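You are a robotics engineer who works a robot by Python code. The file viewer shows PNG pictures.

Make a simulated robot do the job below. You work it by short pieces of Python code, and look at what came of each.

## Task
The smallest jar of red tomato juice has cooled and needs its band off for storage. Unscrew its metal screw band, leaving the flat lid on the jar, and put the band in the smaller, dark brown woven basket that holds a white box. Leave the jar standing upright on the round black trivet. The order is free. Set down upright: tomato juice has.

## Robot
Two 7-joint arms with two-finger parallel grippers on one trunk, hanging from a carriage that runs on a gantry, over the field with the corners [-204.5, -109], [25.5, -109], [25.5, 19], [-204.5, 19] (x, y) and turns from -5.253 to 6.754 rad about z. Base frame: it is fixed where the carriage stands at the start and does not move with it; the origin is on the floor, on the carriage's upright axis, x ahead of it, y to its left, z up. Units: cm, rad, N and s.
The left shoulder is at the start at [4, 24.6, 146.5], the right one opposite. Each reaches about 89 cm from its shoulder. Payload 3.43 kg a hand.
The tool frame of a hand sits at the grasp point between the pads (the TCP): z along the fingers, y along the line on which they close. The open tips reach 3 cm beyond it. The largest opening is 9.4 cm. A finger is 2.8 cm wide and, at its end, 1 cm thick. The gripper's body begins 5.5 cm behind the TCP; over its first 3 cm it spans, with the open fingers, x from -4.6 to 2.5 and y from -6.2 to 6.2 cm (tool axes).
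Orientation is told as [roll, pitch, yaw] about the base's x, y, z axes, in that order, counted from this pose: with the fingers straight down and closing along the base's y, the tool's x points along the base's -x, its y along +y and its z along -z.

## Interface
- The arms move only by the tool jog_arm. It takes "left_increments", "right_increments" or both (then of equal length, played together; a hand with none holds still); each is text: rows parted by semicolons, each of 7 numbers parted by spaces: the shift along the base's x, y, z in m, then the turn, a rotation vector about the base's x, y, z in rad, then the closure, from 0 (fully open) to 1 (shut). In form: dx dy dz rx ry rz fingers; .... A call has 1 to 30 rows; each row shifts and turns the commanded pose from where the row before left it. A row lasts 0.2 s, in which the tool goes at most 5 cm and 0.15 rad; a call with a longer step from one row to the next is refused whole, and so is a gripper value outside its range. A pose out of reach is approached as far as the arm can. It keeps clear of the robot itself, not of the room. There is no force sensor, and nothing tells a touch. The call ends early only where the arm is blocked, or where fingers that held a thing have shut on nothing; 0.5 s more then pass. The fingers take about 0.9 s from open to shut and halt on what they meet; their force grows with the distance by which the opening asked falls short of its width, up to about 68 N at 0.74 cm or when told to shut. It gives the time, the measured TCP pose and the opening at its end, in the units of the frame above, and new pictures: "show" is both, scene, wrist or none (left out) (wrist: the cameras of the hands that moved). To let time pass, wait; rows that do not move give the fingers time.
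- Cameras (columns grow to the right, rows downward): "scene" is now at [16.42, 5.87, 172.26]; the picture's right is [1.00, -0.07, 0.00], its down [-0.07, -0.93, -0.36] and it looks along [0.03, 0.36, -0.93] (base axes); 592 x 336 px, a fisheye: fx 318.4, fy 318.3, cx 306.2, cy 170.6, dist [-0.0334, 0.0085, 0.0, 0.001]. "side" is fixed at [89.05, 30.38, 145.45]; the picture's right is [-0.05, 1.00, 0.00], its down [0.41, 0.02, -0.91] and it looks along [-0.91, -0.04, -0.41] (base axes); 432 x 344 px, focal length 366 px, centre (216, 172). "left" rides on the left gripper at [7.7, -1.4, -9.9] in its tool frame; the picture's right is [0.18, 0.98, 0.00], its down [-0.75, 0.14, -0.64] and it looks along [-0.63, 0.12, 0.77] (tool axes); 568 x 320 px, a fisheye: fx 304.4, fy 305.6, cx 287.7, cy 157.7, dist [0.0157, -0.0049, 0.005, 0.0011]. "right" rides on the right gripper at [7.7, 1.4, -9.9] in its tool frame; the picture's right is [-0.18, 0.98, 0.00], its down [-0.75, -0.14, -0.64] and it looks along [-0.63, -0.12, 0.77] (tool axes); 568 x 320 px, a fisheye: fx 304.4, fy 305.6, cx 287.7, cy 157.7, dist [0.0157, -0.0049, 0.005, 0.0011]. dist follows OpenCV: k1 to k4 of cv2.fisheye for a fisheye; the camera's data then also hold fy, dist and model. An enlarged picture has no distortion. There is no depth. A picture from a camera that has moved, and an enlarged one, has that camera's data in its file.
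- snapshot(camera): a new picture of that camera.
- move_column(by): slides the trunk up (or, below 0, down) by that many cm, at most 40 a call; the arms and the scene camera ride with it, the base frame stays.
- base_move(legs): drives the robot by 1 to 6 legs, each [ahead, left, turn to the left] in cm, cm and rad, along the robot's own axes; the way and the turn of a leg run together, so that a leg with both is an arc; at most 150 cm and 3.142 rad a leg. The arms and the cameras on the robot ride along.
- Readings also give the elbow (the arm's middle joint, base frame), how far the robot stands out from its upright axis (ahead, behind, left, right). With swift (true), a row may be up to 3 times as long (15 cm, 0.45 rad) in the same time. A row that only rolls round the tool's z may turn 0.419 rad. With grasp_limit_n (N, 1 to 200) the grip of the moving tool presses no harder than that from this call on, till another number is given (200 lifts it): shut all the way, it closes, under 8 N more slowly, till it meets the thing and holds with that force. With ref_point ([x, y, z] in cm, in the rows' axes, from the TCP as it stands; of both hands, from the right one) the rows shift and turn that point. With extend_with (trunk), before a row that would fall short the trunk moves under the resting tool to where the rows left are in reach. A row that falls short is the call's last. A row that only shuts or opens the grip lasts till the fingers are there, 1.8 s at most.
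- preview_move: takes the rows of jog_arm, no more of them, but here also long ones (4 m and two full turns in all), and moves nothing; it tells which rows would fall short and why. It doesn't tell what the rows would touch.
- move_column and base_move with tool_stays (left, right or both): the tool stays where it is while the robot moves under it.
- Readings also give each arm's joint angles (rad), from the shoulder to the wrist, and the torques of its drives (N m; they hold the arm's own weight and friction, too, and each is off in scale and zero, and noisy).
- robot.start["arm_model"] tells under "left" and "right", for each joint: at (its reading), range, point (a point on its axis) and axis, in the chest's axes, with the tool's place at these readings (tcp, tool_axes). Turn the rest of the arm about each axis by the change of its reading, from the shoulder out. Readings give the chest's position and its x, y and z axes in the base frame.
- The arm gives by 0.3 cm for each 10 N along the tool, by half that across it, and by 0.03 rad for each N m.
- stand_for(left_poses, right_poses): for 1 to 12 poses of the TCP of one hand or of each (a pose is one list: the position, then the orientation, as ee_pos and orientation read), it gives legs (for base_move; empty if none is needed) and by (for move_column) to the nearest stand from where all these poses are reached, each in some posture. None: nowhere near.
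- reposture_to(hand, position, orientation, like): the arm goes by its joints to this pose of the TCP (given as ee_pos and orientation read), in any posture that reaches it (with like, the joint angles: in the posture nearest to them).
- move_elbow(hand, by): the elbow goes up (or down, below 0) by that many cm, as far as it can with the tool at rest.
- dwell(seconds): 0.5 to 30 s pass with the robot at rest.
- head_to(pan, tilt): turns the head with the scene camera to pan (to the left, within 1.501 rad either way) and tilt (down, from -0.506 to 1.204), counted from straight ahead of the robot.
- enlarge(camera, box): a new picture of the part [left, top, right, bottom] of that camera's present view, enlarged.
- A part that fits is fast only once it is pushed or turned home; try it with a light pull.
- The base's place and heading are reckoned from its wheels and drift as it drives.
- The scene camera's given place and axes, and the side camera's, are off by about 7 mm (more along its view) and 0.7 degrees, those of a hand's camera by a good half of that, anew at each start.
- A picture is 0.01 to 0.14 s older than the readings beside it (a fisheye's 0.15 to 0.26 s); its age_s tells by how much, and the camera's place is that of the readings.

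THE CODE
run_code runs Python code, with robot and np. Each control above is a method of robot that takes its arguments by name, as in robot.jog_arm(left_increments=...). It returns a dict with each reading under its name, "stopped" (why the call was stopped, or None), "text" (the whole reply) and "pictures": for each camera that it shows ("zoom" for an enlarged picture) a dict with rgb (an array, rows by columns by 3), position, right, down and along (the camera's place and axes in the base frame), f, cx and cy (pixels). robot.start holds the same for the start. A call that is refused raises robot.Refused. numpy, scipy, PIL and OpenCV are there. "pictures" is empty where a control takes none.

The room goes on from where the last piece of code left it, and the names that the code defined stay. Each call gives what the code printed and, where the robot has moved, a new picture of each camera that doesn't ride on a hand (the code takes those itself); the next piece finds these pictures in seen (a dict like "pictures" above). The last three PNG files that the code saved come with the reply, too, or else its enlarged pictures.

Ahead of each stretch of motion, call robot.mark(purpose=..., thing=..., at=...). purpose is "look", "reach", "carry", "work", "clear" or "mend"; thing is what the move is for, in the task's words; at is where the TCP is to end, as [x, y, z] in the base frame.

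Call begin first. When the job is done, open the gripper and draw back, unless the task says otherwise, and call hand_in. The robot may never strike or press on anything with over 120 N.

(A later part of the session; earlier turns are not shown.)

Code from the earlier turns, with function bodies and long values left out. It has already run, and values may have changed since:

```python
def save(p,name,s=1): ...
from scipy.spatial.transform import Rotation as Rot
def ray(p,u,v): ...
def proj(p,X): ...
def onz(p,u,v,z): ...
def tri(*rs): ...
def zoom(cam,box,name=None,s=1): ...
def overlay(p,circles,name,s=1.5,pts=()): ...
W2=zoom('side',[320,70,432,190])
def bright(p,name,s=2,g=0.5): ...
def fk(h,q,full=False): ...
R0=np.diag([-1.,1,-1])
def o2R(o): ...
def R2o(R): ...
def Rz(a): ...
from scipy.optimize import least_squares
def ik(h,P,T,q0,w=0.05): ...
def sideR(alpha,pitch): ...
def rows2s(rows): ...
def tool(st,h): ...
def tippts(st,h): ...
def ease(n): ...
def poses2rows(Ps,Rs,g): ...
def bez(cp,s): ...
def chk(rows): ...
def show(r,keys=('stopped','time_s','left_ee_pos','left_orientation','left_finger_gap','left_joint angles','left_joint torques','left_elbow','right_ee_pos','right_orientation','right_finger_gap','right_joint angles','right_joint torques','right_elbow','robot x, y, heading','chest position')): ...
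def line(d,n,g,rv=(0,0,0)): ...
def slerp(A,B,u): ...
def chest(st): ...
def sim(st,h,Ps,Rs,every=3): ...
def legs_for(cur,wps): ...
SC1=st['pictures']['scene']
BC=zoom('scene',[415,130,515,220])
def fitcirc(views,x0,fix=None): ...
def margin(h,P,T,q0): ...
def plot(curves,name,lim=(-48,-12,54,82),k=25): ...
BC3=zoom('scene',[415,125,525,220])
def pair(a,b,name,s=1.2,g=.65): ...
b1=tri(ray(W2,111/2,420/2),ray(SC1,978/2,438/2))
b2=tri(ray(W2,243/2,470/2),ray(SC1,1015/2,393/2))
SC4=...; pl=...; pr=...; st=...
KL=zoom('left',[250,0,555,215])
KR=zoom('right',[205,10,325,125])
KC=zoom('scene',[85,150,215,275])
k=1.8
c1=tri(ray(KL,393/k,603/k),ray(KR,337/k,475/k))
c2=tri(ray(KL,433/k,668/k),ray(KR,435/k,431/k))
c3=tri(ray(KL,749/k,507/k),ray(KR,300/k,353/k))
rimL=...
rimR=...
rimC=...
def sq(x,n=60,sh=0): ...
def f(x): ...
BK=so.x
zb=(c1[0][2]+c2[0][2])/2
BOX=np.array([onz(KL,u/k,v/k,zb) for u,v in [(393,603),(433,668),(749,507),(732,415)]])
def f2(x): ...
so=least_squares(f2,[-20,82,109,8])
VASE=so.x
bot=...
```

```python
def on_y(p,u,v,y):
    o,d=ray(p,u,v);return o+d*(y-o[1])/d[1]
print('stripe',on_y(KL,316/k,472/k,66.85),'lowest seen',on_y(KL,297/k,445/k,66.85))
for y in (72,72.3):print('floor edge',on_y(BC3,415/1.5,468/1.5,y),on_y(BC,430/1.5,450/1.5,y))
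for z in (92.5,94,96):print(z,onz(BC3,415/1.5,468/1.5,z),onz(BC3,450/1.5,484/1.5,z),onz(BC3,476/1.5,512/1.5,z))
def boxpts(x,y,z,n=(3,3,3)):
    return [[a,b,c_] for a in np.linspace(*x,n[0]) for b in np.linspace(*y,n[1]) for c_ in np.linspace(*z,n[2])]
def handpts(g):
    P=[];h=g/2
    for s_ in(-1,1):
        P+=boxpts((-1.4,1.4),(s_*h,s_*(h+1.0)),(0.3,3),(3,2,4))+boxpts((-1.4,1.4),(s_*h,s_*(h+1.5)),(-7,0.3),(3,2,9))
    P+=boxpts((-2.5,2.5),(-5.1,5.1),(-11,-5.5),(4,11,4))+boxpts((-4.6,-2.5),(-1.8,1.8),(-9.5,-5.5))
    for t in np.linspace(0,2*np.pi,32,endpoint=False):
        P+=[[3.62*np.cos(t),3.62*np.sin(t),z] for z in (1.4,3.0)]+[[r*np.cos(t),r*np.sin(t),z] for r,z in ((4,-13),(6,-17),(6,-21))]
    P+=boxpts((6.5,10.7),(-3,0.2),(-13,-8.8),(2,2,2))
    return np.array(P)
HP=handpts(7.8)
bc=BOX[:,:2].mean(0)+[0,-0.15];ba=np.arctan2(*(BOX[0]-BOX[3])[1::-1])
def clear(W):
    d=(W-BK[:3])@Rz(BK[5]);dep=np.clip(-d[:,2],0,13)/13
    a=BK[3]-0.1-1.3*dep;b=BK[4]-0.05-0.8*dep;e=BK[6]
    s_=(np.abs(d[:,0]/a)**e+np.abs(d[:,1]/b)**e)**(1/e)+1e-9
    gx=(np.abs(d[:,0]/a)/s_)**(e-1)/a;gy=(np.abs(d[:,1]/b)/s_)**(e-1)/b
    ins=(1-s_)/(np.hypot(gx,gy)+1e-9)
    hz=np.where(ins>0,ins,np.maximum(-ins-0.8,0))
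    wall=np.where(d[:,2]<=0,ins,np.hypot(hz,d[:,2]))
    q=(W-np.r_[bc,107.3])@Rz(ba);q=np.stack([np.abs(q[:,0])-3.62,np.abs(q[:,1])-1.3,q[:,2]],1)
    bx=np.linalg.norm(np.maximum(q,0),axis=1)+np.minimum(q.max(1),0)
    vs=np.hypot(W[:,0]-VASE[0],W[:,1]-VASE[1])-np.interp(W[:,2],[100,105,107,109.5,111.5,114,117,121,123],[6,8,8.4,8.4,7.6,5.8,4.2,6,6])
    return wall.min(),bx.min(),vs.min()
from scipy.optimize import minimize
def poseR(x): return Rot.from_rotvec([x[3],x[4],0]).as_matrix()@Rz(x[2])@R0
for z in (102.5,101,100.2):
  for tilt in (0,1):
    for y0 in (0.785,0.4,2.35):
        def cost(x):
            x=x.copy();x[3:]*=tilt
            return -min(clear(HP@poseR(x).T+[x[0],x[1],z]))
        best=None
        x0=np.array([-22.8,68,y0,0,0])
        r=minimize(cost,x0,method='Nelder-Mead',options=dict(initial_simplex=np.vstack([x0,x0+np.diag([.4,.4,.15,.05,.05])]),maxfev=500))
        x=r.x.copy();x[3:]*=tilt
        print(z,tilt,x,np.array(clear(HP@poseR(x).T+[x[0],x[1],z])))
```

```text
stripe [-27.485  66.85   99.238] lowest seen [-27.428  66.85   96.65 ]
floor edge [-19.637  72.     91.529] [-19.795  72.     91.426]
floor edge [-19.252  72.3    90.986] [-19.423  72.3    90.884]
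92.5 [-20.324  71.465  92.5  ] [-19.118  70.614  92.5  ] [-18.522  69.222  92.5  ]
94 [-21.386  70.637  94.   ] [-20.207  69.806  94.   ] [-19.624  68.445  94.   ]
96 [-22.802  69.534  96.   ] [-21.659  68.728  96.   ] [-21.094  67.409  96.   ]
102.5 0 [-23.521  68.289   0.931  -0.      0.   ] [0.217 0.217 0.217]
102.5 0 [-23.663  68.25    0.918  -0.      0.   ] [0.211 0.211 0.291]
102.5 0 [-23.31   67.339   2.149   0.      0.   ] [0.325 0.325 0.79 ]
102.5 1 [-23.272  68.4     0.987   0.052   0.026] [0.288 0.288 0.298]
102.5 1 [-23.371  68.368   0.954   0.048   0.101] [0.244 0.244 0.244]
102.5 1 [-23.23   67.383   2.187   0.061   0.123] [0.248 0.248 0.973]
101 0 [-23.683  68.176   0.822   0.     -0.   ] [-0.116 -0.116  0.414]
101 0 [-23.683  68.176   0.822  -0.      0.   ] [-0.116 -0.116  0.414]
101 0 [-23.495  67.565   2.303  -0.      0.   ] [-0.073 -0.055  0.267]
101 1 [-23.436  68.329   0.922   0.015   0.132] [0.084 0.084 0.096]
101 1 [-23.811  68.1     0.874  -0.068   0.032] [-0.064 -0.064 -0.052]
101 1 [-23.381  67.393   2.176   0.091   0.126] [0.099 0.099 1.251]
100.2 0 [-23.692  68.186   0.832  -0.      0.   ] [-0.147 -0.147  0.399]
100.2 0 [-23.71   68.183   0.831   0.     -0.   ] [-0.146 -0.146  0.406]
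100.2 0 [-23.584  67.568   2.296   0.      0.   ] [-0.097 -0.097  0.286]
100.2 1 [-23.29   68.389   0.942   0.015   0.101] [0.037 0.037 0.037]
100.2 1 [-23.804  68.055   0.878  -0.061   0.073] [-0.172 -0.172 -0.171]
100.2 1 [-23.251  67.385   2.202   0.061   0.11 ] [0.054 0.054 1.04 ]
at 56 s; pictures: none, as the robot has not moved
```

```python
HP=handpts(7.6)
def cl(x,z,HP=HP): return np.array(clear(HP@poseR(x).T+[x[0],x[1],z]))
res={}
for z in (102.5,101.5,100.5):
  for tilt in (0,1):
    for y0 in (0.9,-0.94):
        def cost(x):
            x=x.copy();x[3:]*=tilt
            return -min(cl(x,z)-[0,0,0.3])
        best=None
        for rep in range(4):
            x0=np.array([-23.4,68.2 if y0>0 else 67.4,y0,0,0.03*rep]) if best is None or rep<3 else best.x
            r=minimize(cost,x0,method='Nelder-Mead',options=dict(initial_simplex=np.vstack([x0,x0+np.diag([.3,.3,.1,.04,.04])]),maxfev=400))
            if best is None or r.fun<best.fun: best=r
        x=best.x.copy();x[3:]*=tilt;res[z,tilt,y0]=x
        print(z,tilt,x,cl(x,z),cl(x,z,handpts(7.2)))
def handoutline(x,g=7.2):
    T=poseR(x);h=g/2;o=np.r_[x[:2],0];out=[]
    for s_ in(-1,1): out.append(([o+T@[a,s_*b,0] for a,b in((-1.4,h),(1.4,h),(1.4,h+1.5),(-1.4,h+1.5))],'purple'))
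    out.append(([o+T@[3.6*np.cos(t),3.6*np.sin(t),2] for t in np.linspace(0,6.28,40)],'orange'))
    out.append(([o+T@[a,b,-7] for a,b in((-2.5,-5.1),(2.5,-5.1),(2.5,5.1),(-2.5,5.1),(-2.5,1.8),(-4.6,1.8),(-4.6,-1.8),(-2.5,-1.8))],'grey'))
    out.append(([o+T@[a,b,-10] for a,b in((6.5,-3),(10.7,-3),(10.7,.2),(6.5,.2))],'grey'))
    return out
env=[(sq(BK),'black'),(BOX,'black'),([VASE[:2]+8.4*np.array([np.cos(t),np.sin(t)]) for t in np.linspace(0,6.28,60)],'blue')]
plot(env+handoutline(res[101.5,1,0.9]),'a.png');plot(env+handoutline(res[101.5,1,-0.94]),'b.png')
```

```text
102.5 0 [-23.428  68.034   1.01    0.     -0.   ] [0.153 0.153 0.453] [0.327 0.034 0.453]
102.5 0 [-23.238  67.405  -0.971  -0.      0.   ] [0.363 0.363 0.663] [0.474 0.421 0.663]
102.5 1 [-23.268  68.346   1.006   0.098   0.007] [0.341 0.341 0.641] [0.368 0.222 0.641]
102.5 1 [-23.214  67.39   -0.975   0.062  -0.055] [0.369 0.369 1.059] [0.48  0.405 1.059]
101.5 0 [-23.4  68.2   0.9   0.    0. ] [ 0.05  -0.3    0.283] [ 0.225 -0.3    0.283]
101.5 0 [-23.131  67.51   -0.847  -0.     -0.   ] [-0.012 -0.012  0.288] [ 0.119 -0.012  0.288]
101.5 1 [-23.473  68.3     0.954   0.069   0.098] [0.15 0.15 0.45] [0.327 0.15  0.45 ]
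101.5 1 [-23.235  67.401  -0.948   0.048   0.123] [0.24 0.24 0.89] [0.354 0.147 0.89 ]
100.5 0 [-23.662  68.168   0.815   0.     -0.   ] [-0.091 -0.091  0.425] [ 0.047 -0.091  0.425]
100.5 0 [-23.44   67.565  -0.837  -0.      0.   ] [-0.044 -0.044  0.256] [ 0.088 -0.044  0.256]
100.5 1 [-23.391  68.314   0.898   0.042   0.114] [0.044 0.044 0.344] [0.176 0.044 0.344]
100.5 1 [-23.163  67.394  -0.931   0.06    0.115] [0.111 0.143 1.005] [0.227 0.143 1.005]
at 56 s; pictures: a.png, b.png
```

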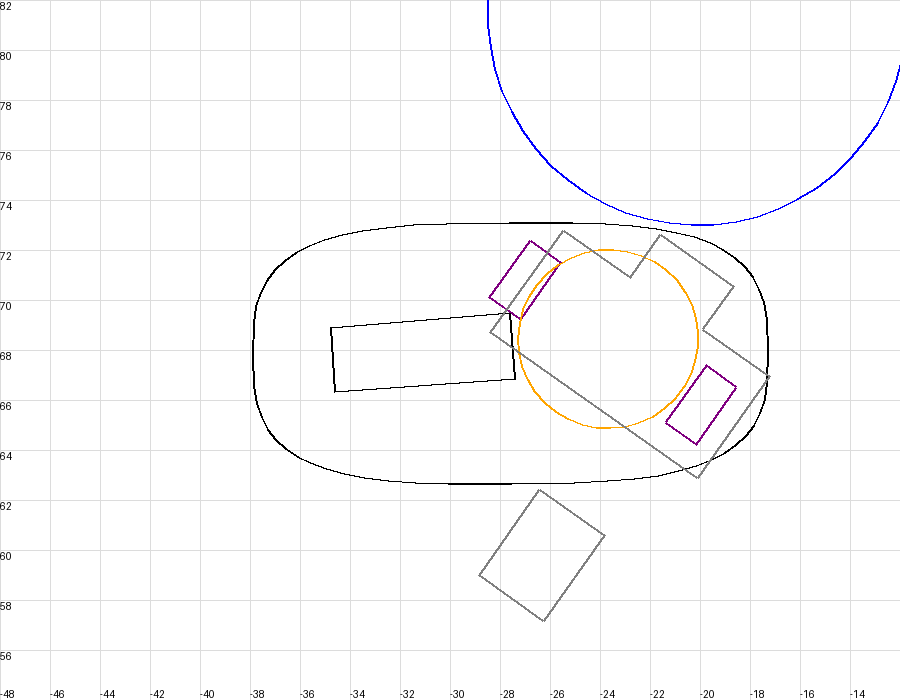

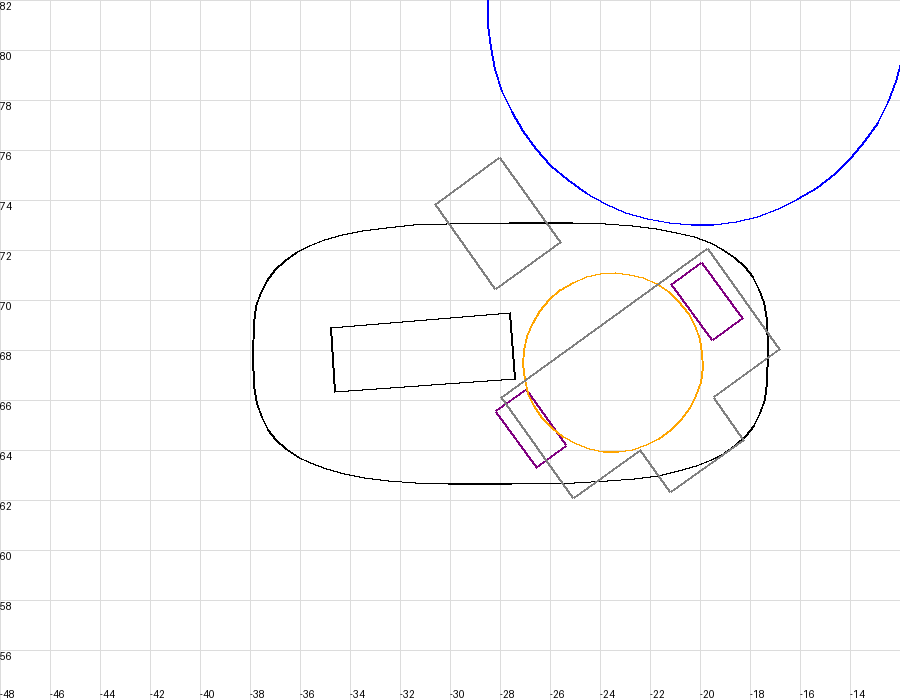

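```python
def handpts(g):
    P=[];h=g/2
    for s_ in(-1,1):
        P+=boxpts((-1.4,1.4),(s_*h,s_*(h+1.0)),(0.3,3),(7,4,5))+boxpts((-1.4,1.4),(s_*h,s_*(h+1.5)),(-7,0.3),(7,5,15))
    P+=boxpts((-2.5,2.5),(-5.1,5.1),(-11,-5.5),(4,31,7))+boxpts((-4.6,-2.5),(-1.8,1.8),(-9.5,-5.5))
    for t in np.linspace(0,2*np.pi,48,endpoint=False):
        P+=[[3.62*np.cos(t),3.62*np.sin(t),z] for z in (1.4,3.0)]+[[r*np.cos(t),r*np.sin(t),z] for r,z in ((4,-13),(6,-17),(6,-21))]
    P+=boxpts((6.5,10.7),(-3,0.2),(-13,-8.8),(5,2,5))
    return np.array(P)
HP=handpts(7.4)
ori=[-0.94,0.05,0.10]
path={}
for z in (110,108,106,104,102.5,101.5,101,100.5):
    r=minimize(lambda p:-min(cl(np.r_[p,ori],z,HP)-[0,0,0.3]),[-23.1,67.4],method='Nelder-Mead',options=dict(initial_simplex=[[-23.1,67.4],[-22.8,67.4],[-23.1,67.1]]))
    path[z]=r.x;print(z,r.x,cl(np.r_[r.x,ori],z,HP))
PL,TL=tool(st,'left');TB=poseR(np.r_[0,0,ori])
ent=np.r_[path[108],110.9]
n=14;s=ease(n)
PsL=[bez([PL,np.r_[ent[:2],112.0],ent],u) for u in s];RsL=[slerp(TL,TB,u) for u in s]
print(np.array([clear(HP@R.T+P) for P,R in zip(PsL,RsL)]).min(0))
rl_=poses2rows(PsL,RsL,1);chk(rl_)
q=sim(st,'left',PsL+[np.r_[path[101],101]],RsL+[TB],7)
pv=robot.preview_move(left_increments=rows2s(rl_+[np.r_[(np.r_[path[101],100.5]-ent)/100,0,0,0,1]]))['text'];print(pv)
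```

```text
110 [-21.338  66.612] [1.59  1.963 2.412]
108 [-22.51   67.244] [0.761 0.761 1.588]
106 [-22.908  67.177] [0.577 0.577 1.713]
104 [-22.977  67.374] [0.391 0.391 0.883]
102.5 [-23.059  67.392] [0.317 0.317 0.863]
101.5 [-23.033  67.336] [0.199 0.199 0.929]
101 [-23.039  67.323] [0.156 0.156 0.981]
100.5 [-23.064  67.328] [0.13  0.13  1.002]
[2.616 1.228 1.283]
rows 14 max step cm 0.77 rad 0.14
left 0 [-21.89  61.72 111.95] [-0.83   2.298  0.817  2.109 -1.196  0.321  1.988] 0.0 [-43.282  44.063 147.212]
left 7 [-22.355  65.863 111.713] [-0.831  2.444  0.727  1.956 -1.137  0.364  1.078] 0.0 [-39.516  46.285 149.126]
left 14 [-22.51   67.244 110.9  ] [-0.799  2.526  0.626  1.948 -1.034  0.332  0.252] 0.0 [-37.383  46.773 150.662]
left 15 [-23.039  67.323 101.   ] [-1.021  2.544  0.582  1.891 -0.903  0.156  0.257] 0.0 [-36.761  50.463 145.356]
every row is in reach
at 56 s; pictures: scene, side
```

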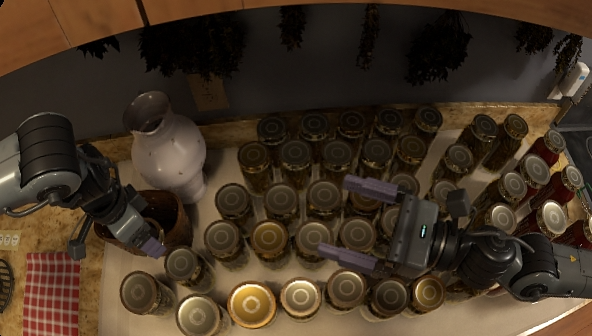

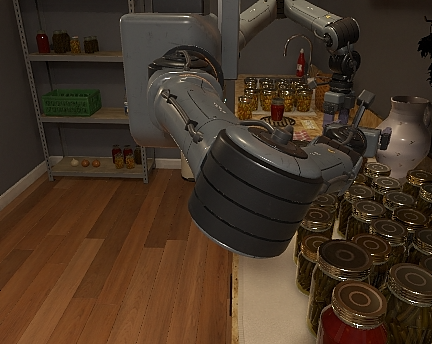

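```python
c,A=chest(st);qL=np.array(st['left_joint angles'])
pts=fk('left',qL,True)[2]@A.T+c
FA=zoom('side',[260,0,380,96])
b=dict(FA);b['rgb']=(255*(FA['rgb']/255.)**.65).astype(np.uint8)
ax=[pts[3]+(pts[4]-pts[3])*t for t in np.linspace(0,1,6)]
d=(pts[4]-pts[3]);nrm=np.array([0,-d[2],d[1]]);nrm/=np.linalg.norm(nrm)
overlay(b,[],'a.png',2,ax+[p+nrm*r for p in ax for r in (4,6)]+[pts[5],pts[6]])
print(pts,nrm)
for P,R in [(PsL[0],RsL[0]),(PsL[7],RsL[7]),(PsL[10],RsL[10]),(PsL[14],RsL[14]),(np.r_[path[106],106],TB),(np.r_[path[101],101],TB)]:
    qL,e=ik('left',A.T@(P-c),A.T@R,qL);p=fk('left',qL,True)[2]@A.T+c
    print(P,[round(float(np.linalg.norm((p[3]+(p[4]-p[3])*t)[1:]-[60.8,149])),1) for t in np.linspace(0,1,6)])
print(on_y(SC4,300/2,52/2,60.8),on_y(SC4,0,154/2,60.8),on_y(SC4,600/2,9/2,60.8))
```

```text
side (344, 432, 3) 1309.5
[[-13.309  23.05  132.438]
 [-20.597  23.457 132.438]
 [-27.936  28.823 136.984]
 [-43.403  43.949 147.184]
 [-21.05   59.227 138.358]
 [-21.923  61.511 130.94 ]
 [-21.921  61.514 125.44 ]] [0.    0.5   0.866]
[-21.89  61.72 111.95] [16.8, 14.1, 11.9, 10.3, 9.9, 10.7]
[-22.355  65.863 111.713] [14.6, 11.3, 8.8, 7.9, 8.9, 11.4]
[-22.468  66.876 111.391] [14.2, 10.8, 8.3, 7.5, 9.0, 11.9]
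[-22.51   67.244 110.9  ] [14.2, 10.8, 8.2, 7.6, 9.3, 12.4]
[-22.908  67.177 106.   ] [12.3, 9.9, 9.3, 10.7, 13.5, 17.1]
[-23.039  67.323 101.   ] [10.9, 10.3, 11.6, 14.4, 18.0, 21.9]
[ -3.443  60.8   148.89 ] [-20.628  60.8   148.902] [  7.16   60.8   148.899]
at 56 s; pictures: a.png
```

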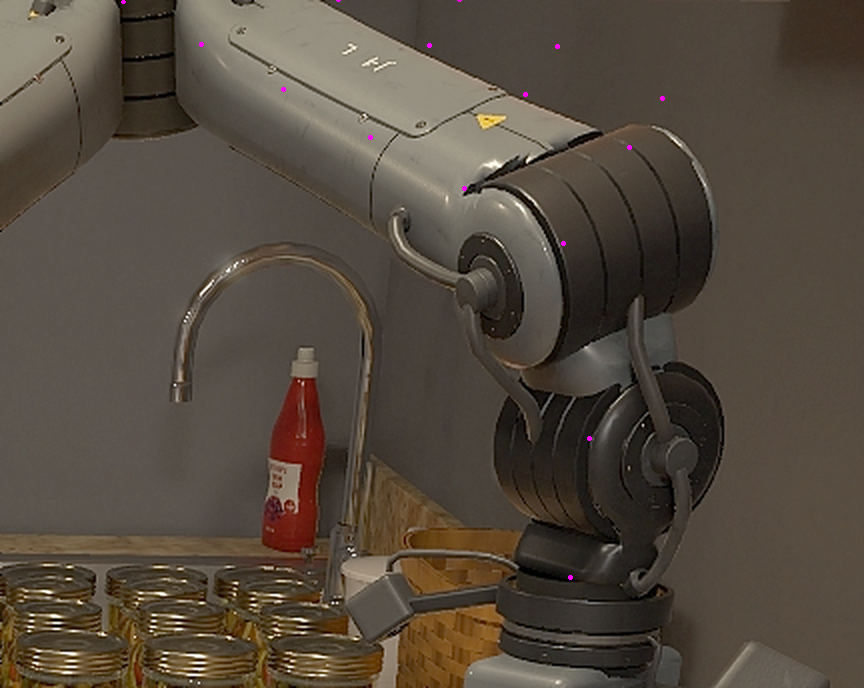

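```python
robot.mark(purpose='carry',thing='metal screw band',at=[-23.0,67.3,101.0])
st=robot.jog_arm(left_increments=rows2s(rl_),show='wrist');show(st);print(ent,R2o(TB))
def views(tag):
    L=zoom('left',[110,0,470,230]);R=zoom('right',[215,10,325,125]);Cc=zoom('scene',[105,160,215,265])
    pts=list(sq(BK,90))+list(BOX)
    for p,nm in((L,'a.png'),(R,'b.png'),(Cc,'c.png')):
        b=dict(p);b['rgb']=(255*(p['rgb']/255.)**.5).astype(np.uint8);overlay(b,[],nm,1.8,pts if tag else [])
    return L,R,Cc
KL2,KR2,KC2=views(1)
```

```text
stopped None
time_s 59.1
left_ee_pos [-22.6, 67.07, 110.9]
left_orientation [-0.046, 0.103, -0.942]
left_finger_gap 7.2
left_joint angles [-0.826, 2.487, 0.681, 1.953, -1.087, 0.305, 0.241]
left_joint torques [24.24, 2.52, 4.21, -3.52, -0.08, -0.15, -0.23]
left_elbow [-38.22, 46.96, 149.7]
right_ee_pos [13.01, 57.1, 121.01]
right_orientation [-0.016, 1.489, -0.503]
right_finger_gap 9.39
right_joint angles [1.525, 1.271, -1.934, 2.464, 0.18, -0.042, -1.888]
right_joint torques [10.75, 0.53, 8.63, 1.93, 2.25, 0.37, 0.14]
right_elbow [60.87, 31.73, 130.85]
robot x, y, heading [3.9, 18.04, 1.515]
chest position [3.78, 18.09, 132.39]
[-22.51   67.244 110.9  ] [-0.051  0.099 -0.943]
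left (568, 568, 3) 382.6
right (568, 568, 3) 1334.0
scene (592, 592, 3) 1232.6
at 59 s; pictures: scene, side, a.png, b.png, c.png
```

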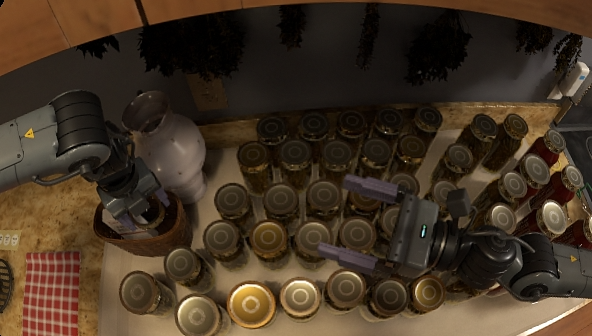

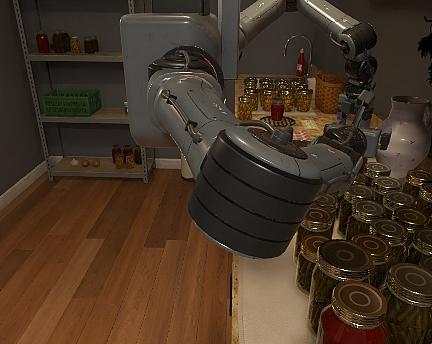

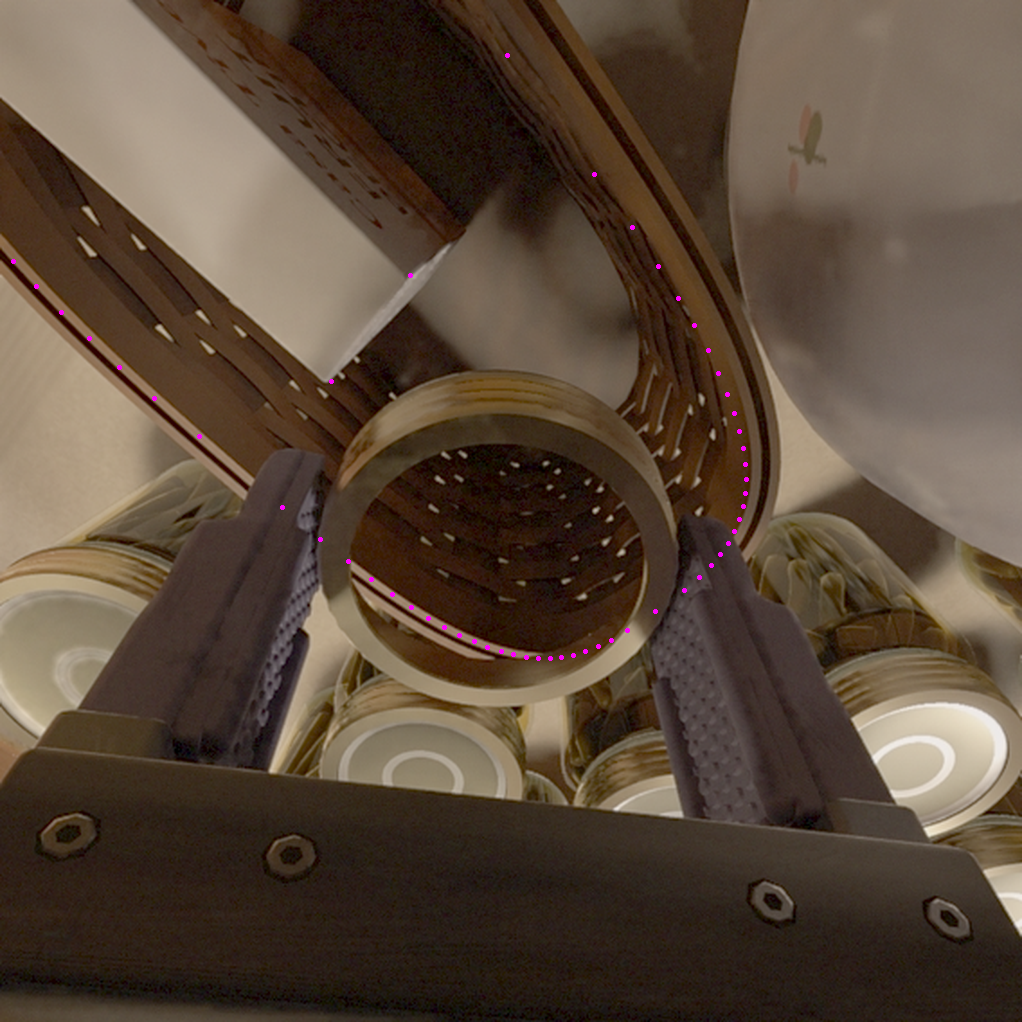

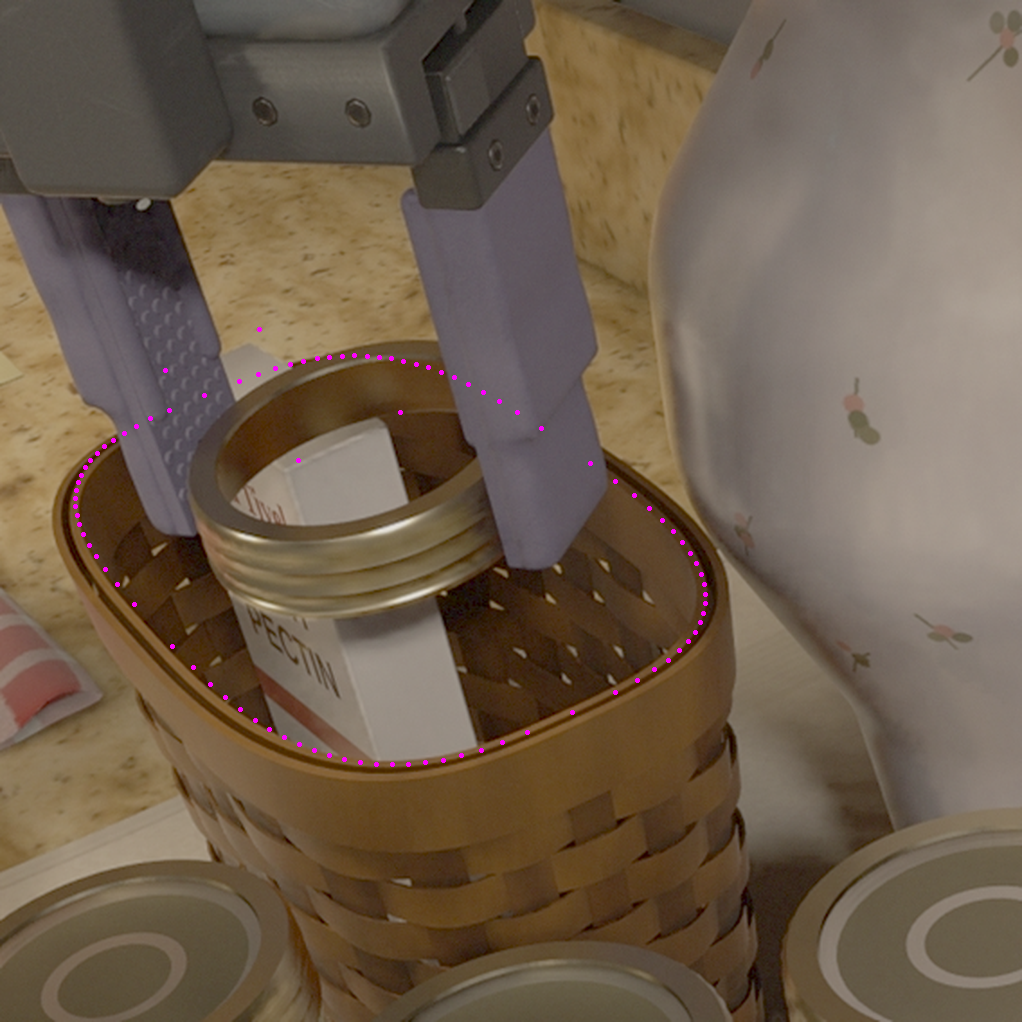

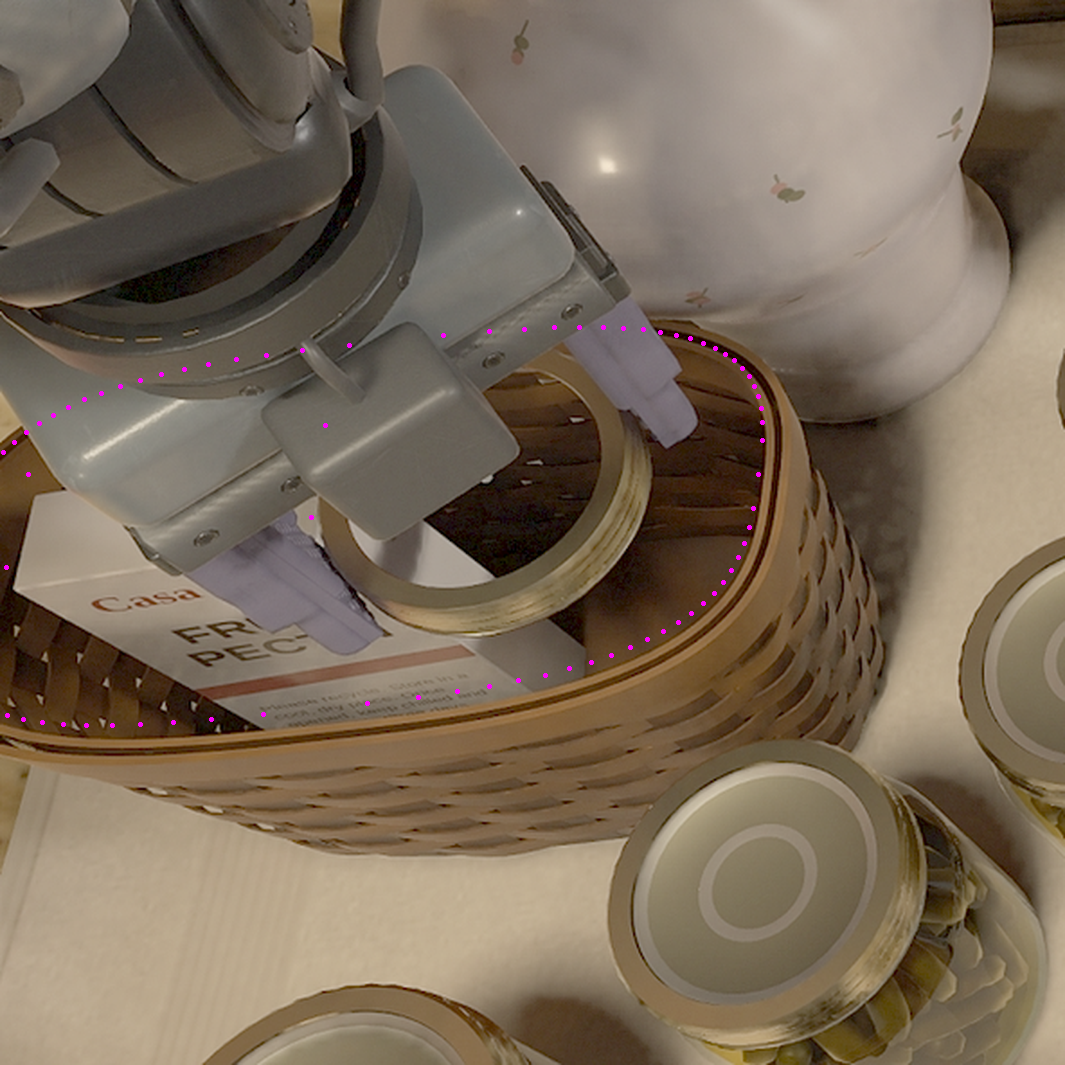

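```python
rimL2=[(0,236),(100,335),(200,430),(250,477),(360,562),(420,603),(490,638),(540,652),(600,645),(748,520),(756,465),(748,400),(722,325),(680,245),(620,150),(560,60),(522,2)]
def f(x):
    r=[]
    for p,pts in ((KL,rimL),(KL2,rimL2)):
        for u,v in pts:
            d=Rz(-x[5])@(onz(p,u/k,v/k,x[2])-x[:3]); s_=(abs(d[0]/x[3])**x[6]+abs(d[1]/x[4])**x[6])**(1/x[6])
            r.append(np.hypot(d[0],d[1])*(1-1/s_))
    return r
so=least_squares(f,BK);BK0=BK;BK=so.x;print(BK,np.abs(so.fun).max())
b1=tri(ray(KL,393/k,603/k),ray(KL2,326/k,382/k));b2=tri(ray(KL,433/k,668/k),ray(KL2,408/k,277/k));print(b1,b2)
bc=BOX[:,:2].mean(0)+((b1[0]+b2[0])-(BOX[0]+BOX[1]))[:2]/2
PL,TL=tool(st,'left')
for z in (109,108,106,104,102.5,101.5,101,100.5):
    r=minimize(lambda p:-min(np.array(clear(HP@TL.T+np.r_[p,z]))-[0,0,0.3]),[-23.1,67.5],method='Nelder-Mead',options=dict(initial_simplex=[[-23.1,67.5],[-22.8,67.5],[-23.1,67.2]]))
    path[z]=r.x;print(z,r.x,np.array(clear(HP@TL.T+np.r_[r.x,z])))
fl=[onz(KL2,u/k,v/k,92.5) for u,v in [(440,10),(520,120),(590,220),(635,305),(640,360),(620,405)]];print(np.array(fl))
plot([(sq(BK),'black'),(BOX,'black'),(fl,'green')]+[([onz(p,u/k,v/k,BK[2]) for u,v in pts],col) for p,pts,col in ((KL,rimL,'red'),(KL2,rimL2,'blue'))]+handoutline(np.r_[path[102.5],ori]),'a.png',lim=(-40,-14,58,78),k=35)
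b=dict(KL2);b['rgb']=(255*(KL2['rgb']/255.)**.5).astype(np.uint8)
ring=[PL+TL@[3.55*np.cos(t),3.55*np.sin(t),z] for t in np.linspace(0,6.28,50) for z in(1.45,3)]
overlay(b,[],'b.png',1.8,ring+tippts(st,'left'))
```

```text
[-27.676  68.203 104.964  10.467   5.373   0.012   2.961] 0.26700140315140225
(array([-27.415,  66.812, 107.352]), [0.04, 0.04]) (array([-27.593,  69.407, 107.321]), [0.0, 0.0])
109 [-22.313  67.234] [0.969 0.969 1.616]
108 [-22.442  67.402] [0.76  0.76  1.435]
106 [-22.797  67.351] [0.592 0.592 1.555]
104 [-22.891  67.539] [0.382 0.382 0.755]
102.5 [-22.989  67.571] [0.324 0.324 0.719]
101.5 [-22.98   67.527] [0.217 0.217 0.766]
101 [-22.993  67.522] [0.182 0.182 0.823]
100.5 [-23.025  67.533] [0.163 0.163 0.83 ]
[[-32.411  73.053  92.5  ]
 [-28.615  73.029  92.5  ]
 [-24.752  72.932  92.5  ]
 [-21.417  72.435  92.5  ]
 [-19.686  71.377  92.5  ]
 [-18.83   69.717  92.5  ]]
at 59 s; pictures: a.png, b.png
```

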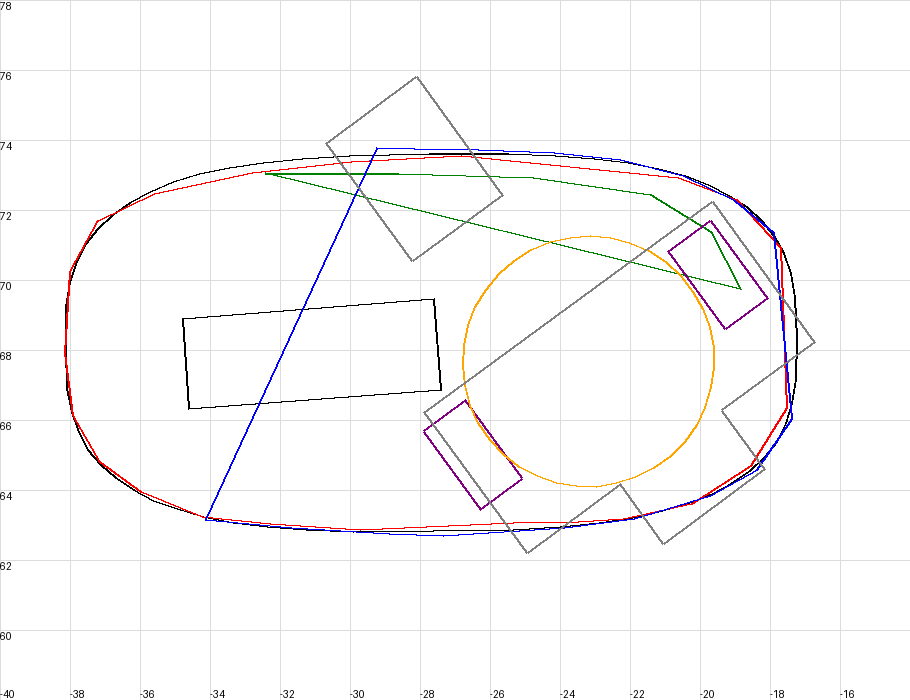

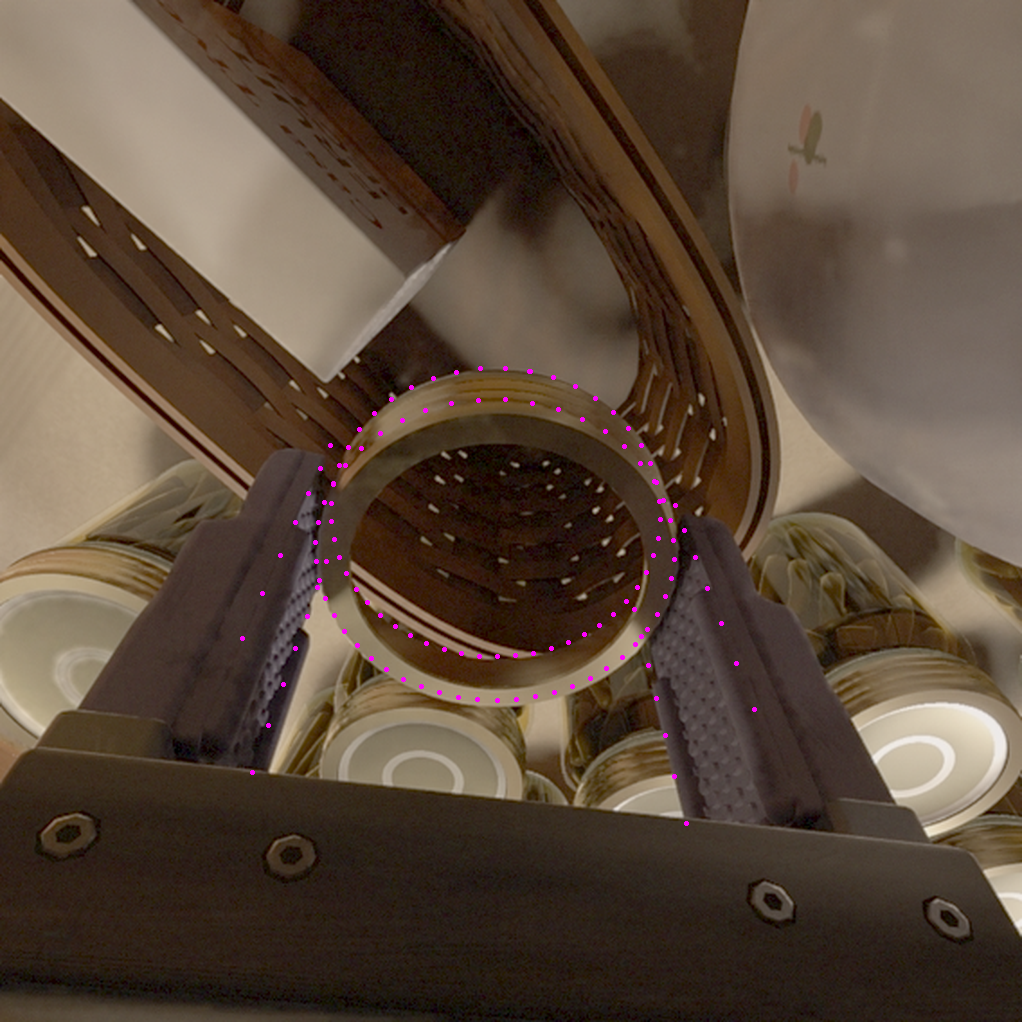

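```python
P0=np.array([-22.56,67.13,110.9])
Ps=[P0,[-22.52,67.27,110.2],[-22.5,67.4,109.0],[-22.58,67.45,107.7],[-22.72,67.47,106.4],[-22.83,67.53,105.1],[-22.89,67.6,104.1],[-22.92,67.62,103.5]]
Ps=[np.array(p) for p in Ps]
st=robot.jog_arm(left_increments=rows2s(poses2rows(Ps,[TL]*len(Ps),1)),show='wrist');show(st)
KL3,KR3,KC3=views(0)
PL,TL=tool(st,'left');print(clear(HP@TL.T+PL), proj(KL3,b1[0])*k,proj(KL3,b2[0])*k)
```

```text
stopped None
time_s 61.0
left_ee_pos [-22.84, 67.57, 103.47]
left_orientation [-0.048, 0.102, -0.938]
left_finger_gap 7.2
left_joint angles [-0.995, 2.503, 0.648, 1.904, -0.986, 0.175, 0.241]
left_joint torques [25.65, 2.09, 4.05, -2.15, -0.19, -0.35, -0.33]
left_elbow [-38.19, 49.82, 145.83]
right_ee_pos [13.02, 57.1, 121.01]
right_orientation [-0.014, 1.489, -0.503]
right_finger_gap 9.39
right_joint angles [1.524, 1.271, -1.934, 2.464, 0.18, -0.042, -1.89]
right_joint torques [11.03, 0.77, 8.63, 2.07, 2.22, 0.39, 0.17]
right_elbow [60.87, 31.73, 130.85]
robot x, y, heading [3.9, 18.04, 1.515]
chest position [3.79, 18.09, 132.42]
left (568, 568, 3) 382.6
right (568, 568, 3) 1334.0
scene (592, 592, 3) 1232.6
(np.float64(0.2787310501792776), np.float64(0.39837929203155187), np.float64(0.701469724916091)) [[169.443 594.724]] [[296.716 429.291]]
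at 61 s; pictures: scene, side, a.png, b.png, c.png
```

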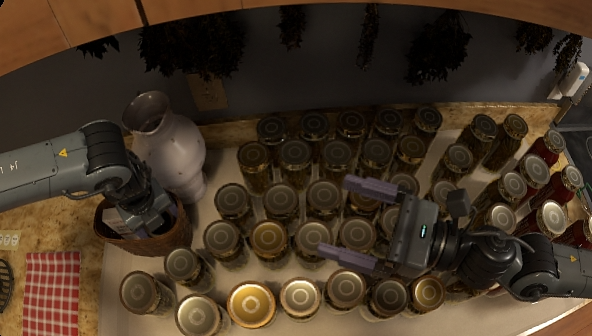

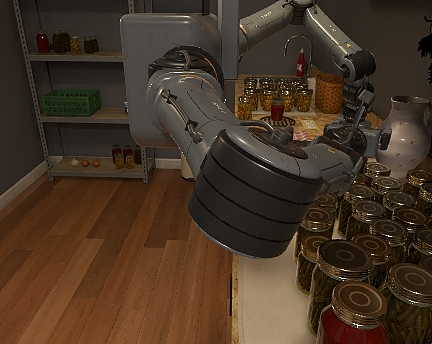

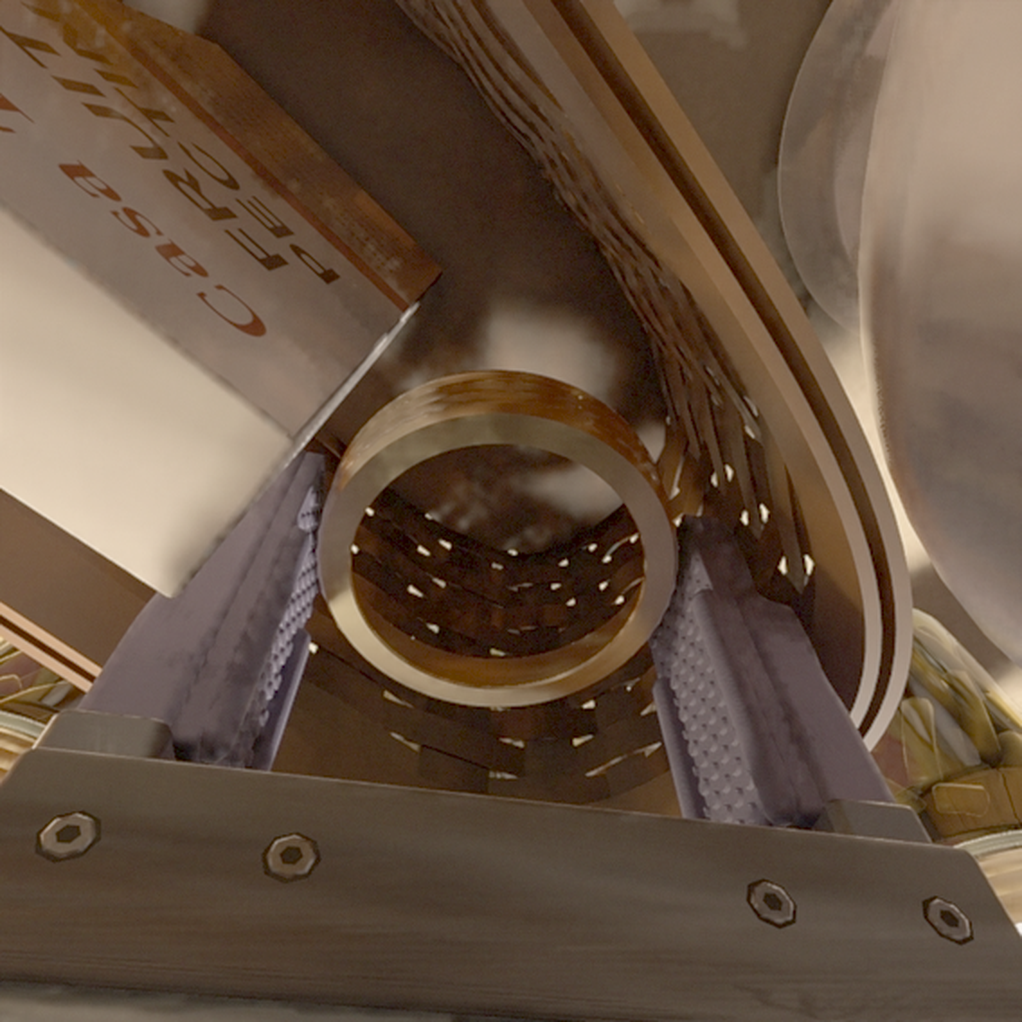

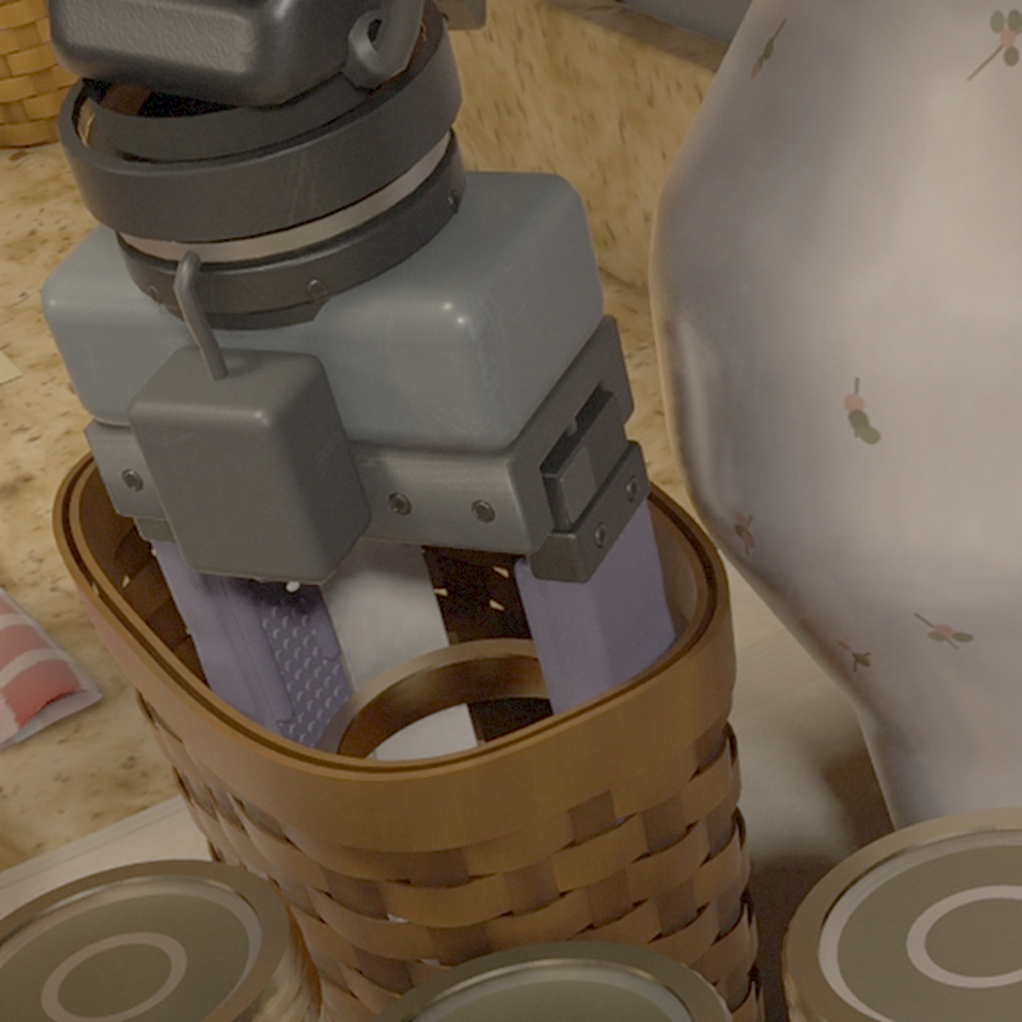

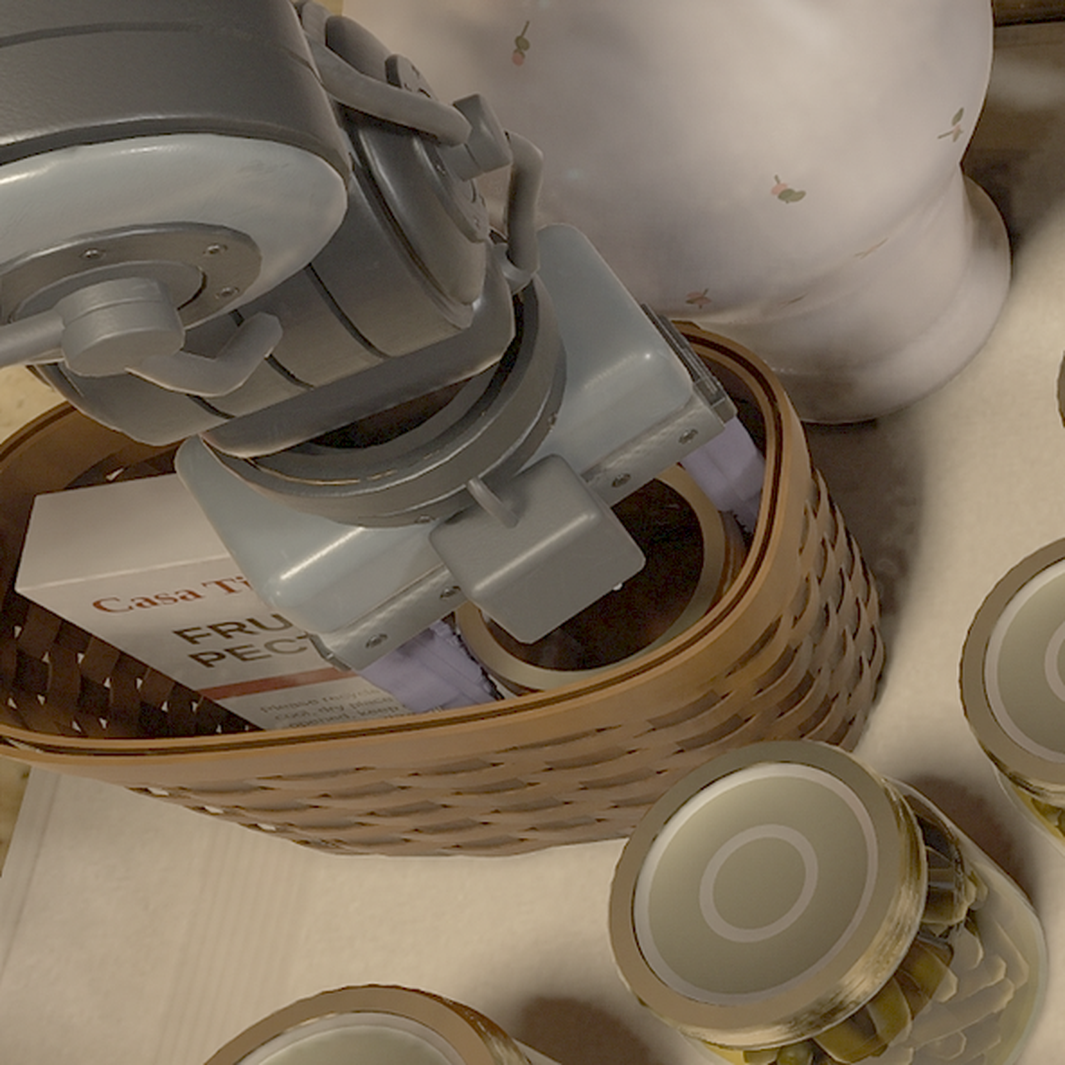

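```python
bb=tri(ray(KL,393/k,603/k),ray(KL2,326/k,382/k),ray(KL3,172/k,597/k));print(bb)
for u,v in [(40,751),(170,762),(500,797),(970,843)]:
    o,d=ray(KL3,u/k,v/k);o=TL.T@(o-PL);d=TL.T@d;print(o+d*(-5.5-o[2])/d[2])
for dz in (0,-1,-1.5,-2,-2.6): print(dz,TL.T@(bb[0]-(PL+[-0.1,0,dz])),np.array(clear(handpts(7.6)@TL.T+PL+[-0.1,0,dz])))
print('floor',tri(ray(KL2,467/k,228/k),ray(KL3,441/k,271/k)))
```

```text
(array([-27.403,  66.811, 107.355]), [0.02, 0.05, 0.02])
[ 2.047 -4.811 -5.5  ]
[ 2.105 -3.618 -5.5  ]
[ 2.149 -0.389 -5.5  ]
[ 2.287  4.815 -5.5  ]
0 [ 2.412 -4.218 -3.46 ] [0.289 0.354 0.697]
-1 [ 2.514 -4.266 -4.454] [0.189 0.354 0.697]
-1.5 [ 2.565 -4.29  -4.951] [0.138 0.354 0.697]
-2 [ 2.616 -4.314 -5.448] [0.088 0.177 0.708]
-2.6 [ 2.677 -4.342 -6.044] [0.028 0.146 0.75 ]
floor (array([-27.589,  69.735,  95.265]), [0.02, 0.02])
at 61 s; pictures: none, as the robot has not moved
```

```python
rows=line([-0.13,0.02,-2.3],4,1)+[[0,0,0,0,0,0,0.19]]
st=robot.jog_arm(left_increments=rows2s(rows),show='wrist');show(st)
KL4,KR4,KC4=views(0)
```

```text
stopped None
time_s 62.9
left_ee_pos [-22.96, 67.75, 101.16]
left_orientation [-0.053, 0.096, -0.945]
left_finger_gap 8.3
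left_joint angles [-1.047, 2.517, 0.634, 1.876, -0.951, 0.148, 0.232]
left_joint torques [25.57, 2.51, 4.17, -2.04, -0.18, -0.34, -0.21]
left_elbow [-37.35, 50.58, 144.61]
right_ee_pos [13.02, 57.1, 121.0]
right_orientation [-0.016, 1.489, -0.503]
right_finger_gap 9.39
right_joint angles [1.524, 1.271, -1.934, 2.464, 0.18, -0.042, -1.89]
right_joint torques [11.09, 0.47, 8.63, 1.98, 2.26, 0.36, 0.16]
right_elbow [60.87, 31.73, 130.85]
robot x, y, heading [3.9, 18.04, 1.515]
chest position [3.79, 18.09, 132.42]
left (568, 568, 3) 382.6
right (568, 568, 3) 1334.0
scene (592, 592, 3) 1232.6
at 63 s; pictures: scene, side, a.png, b.png, c.png
```

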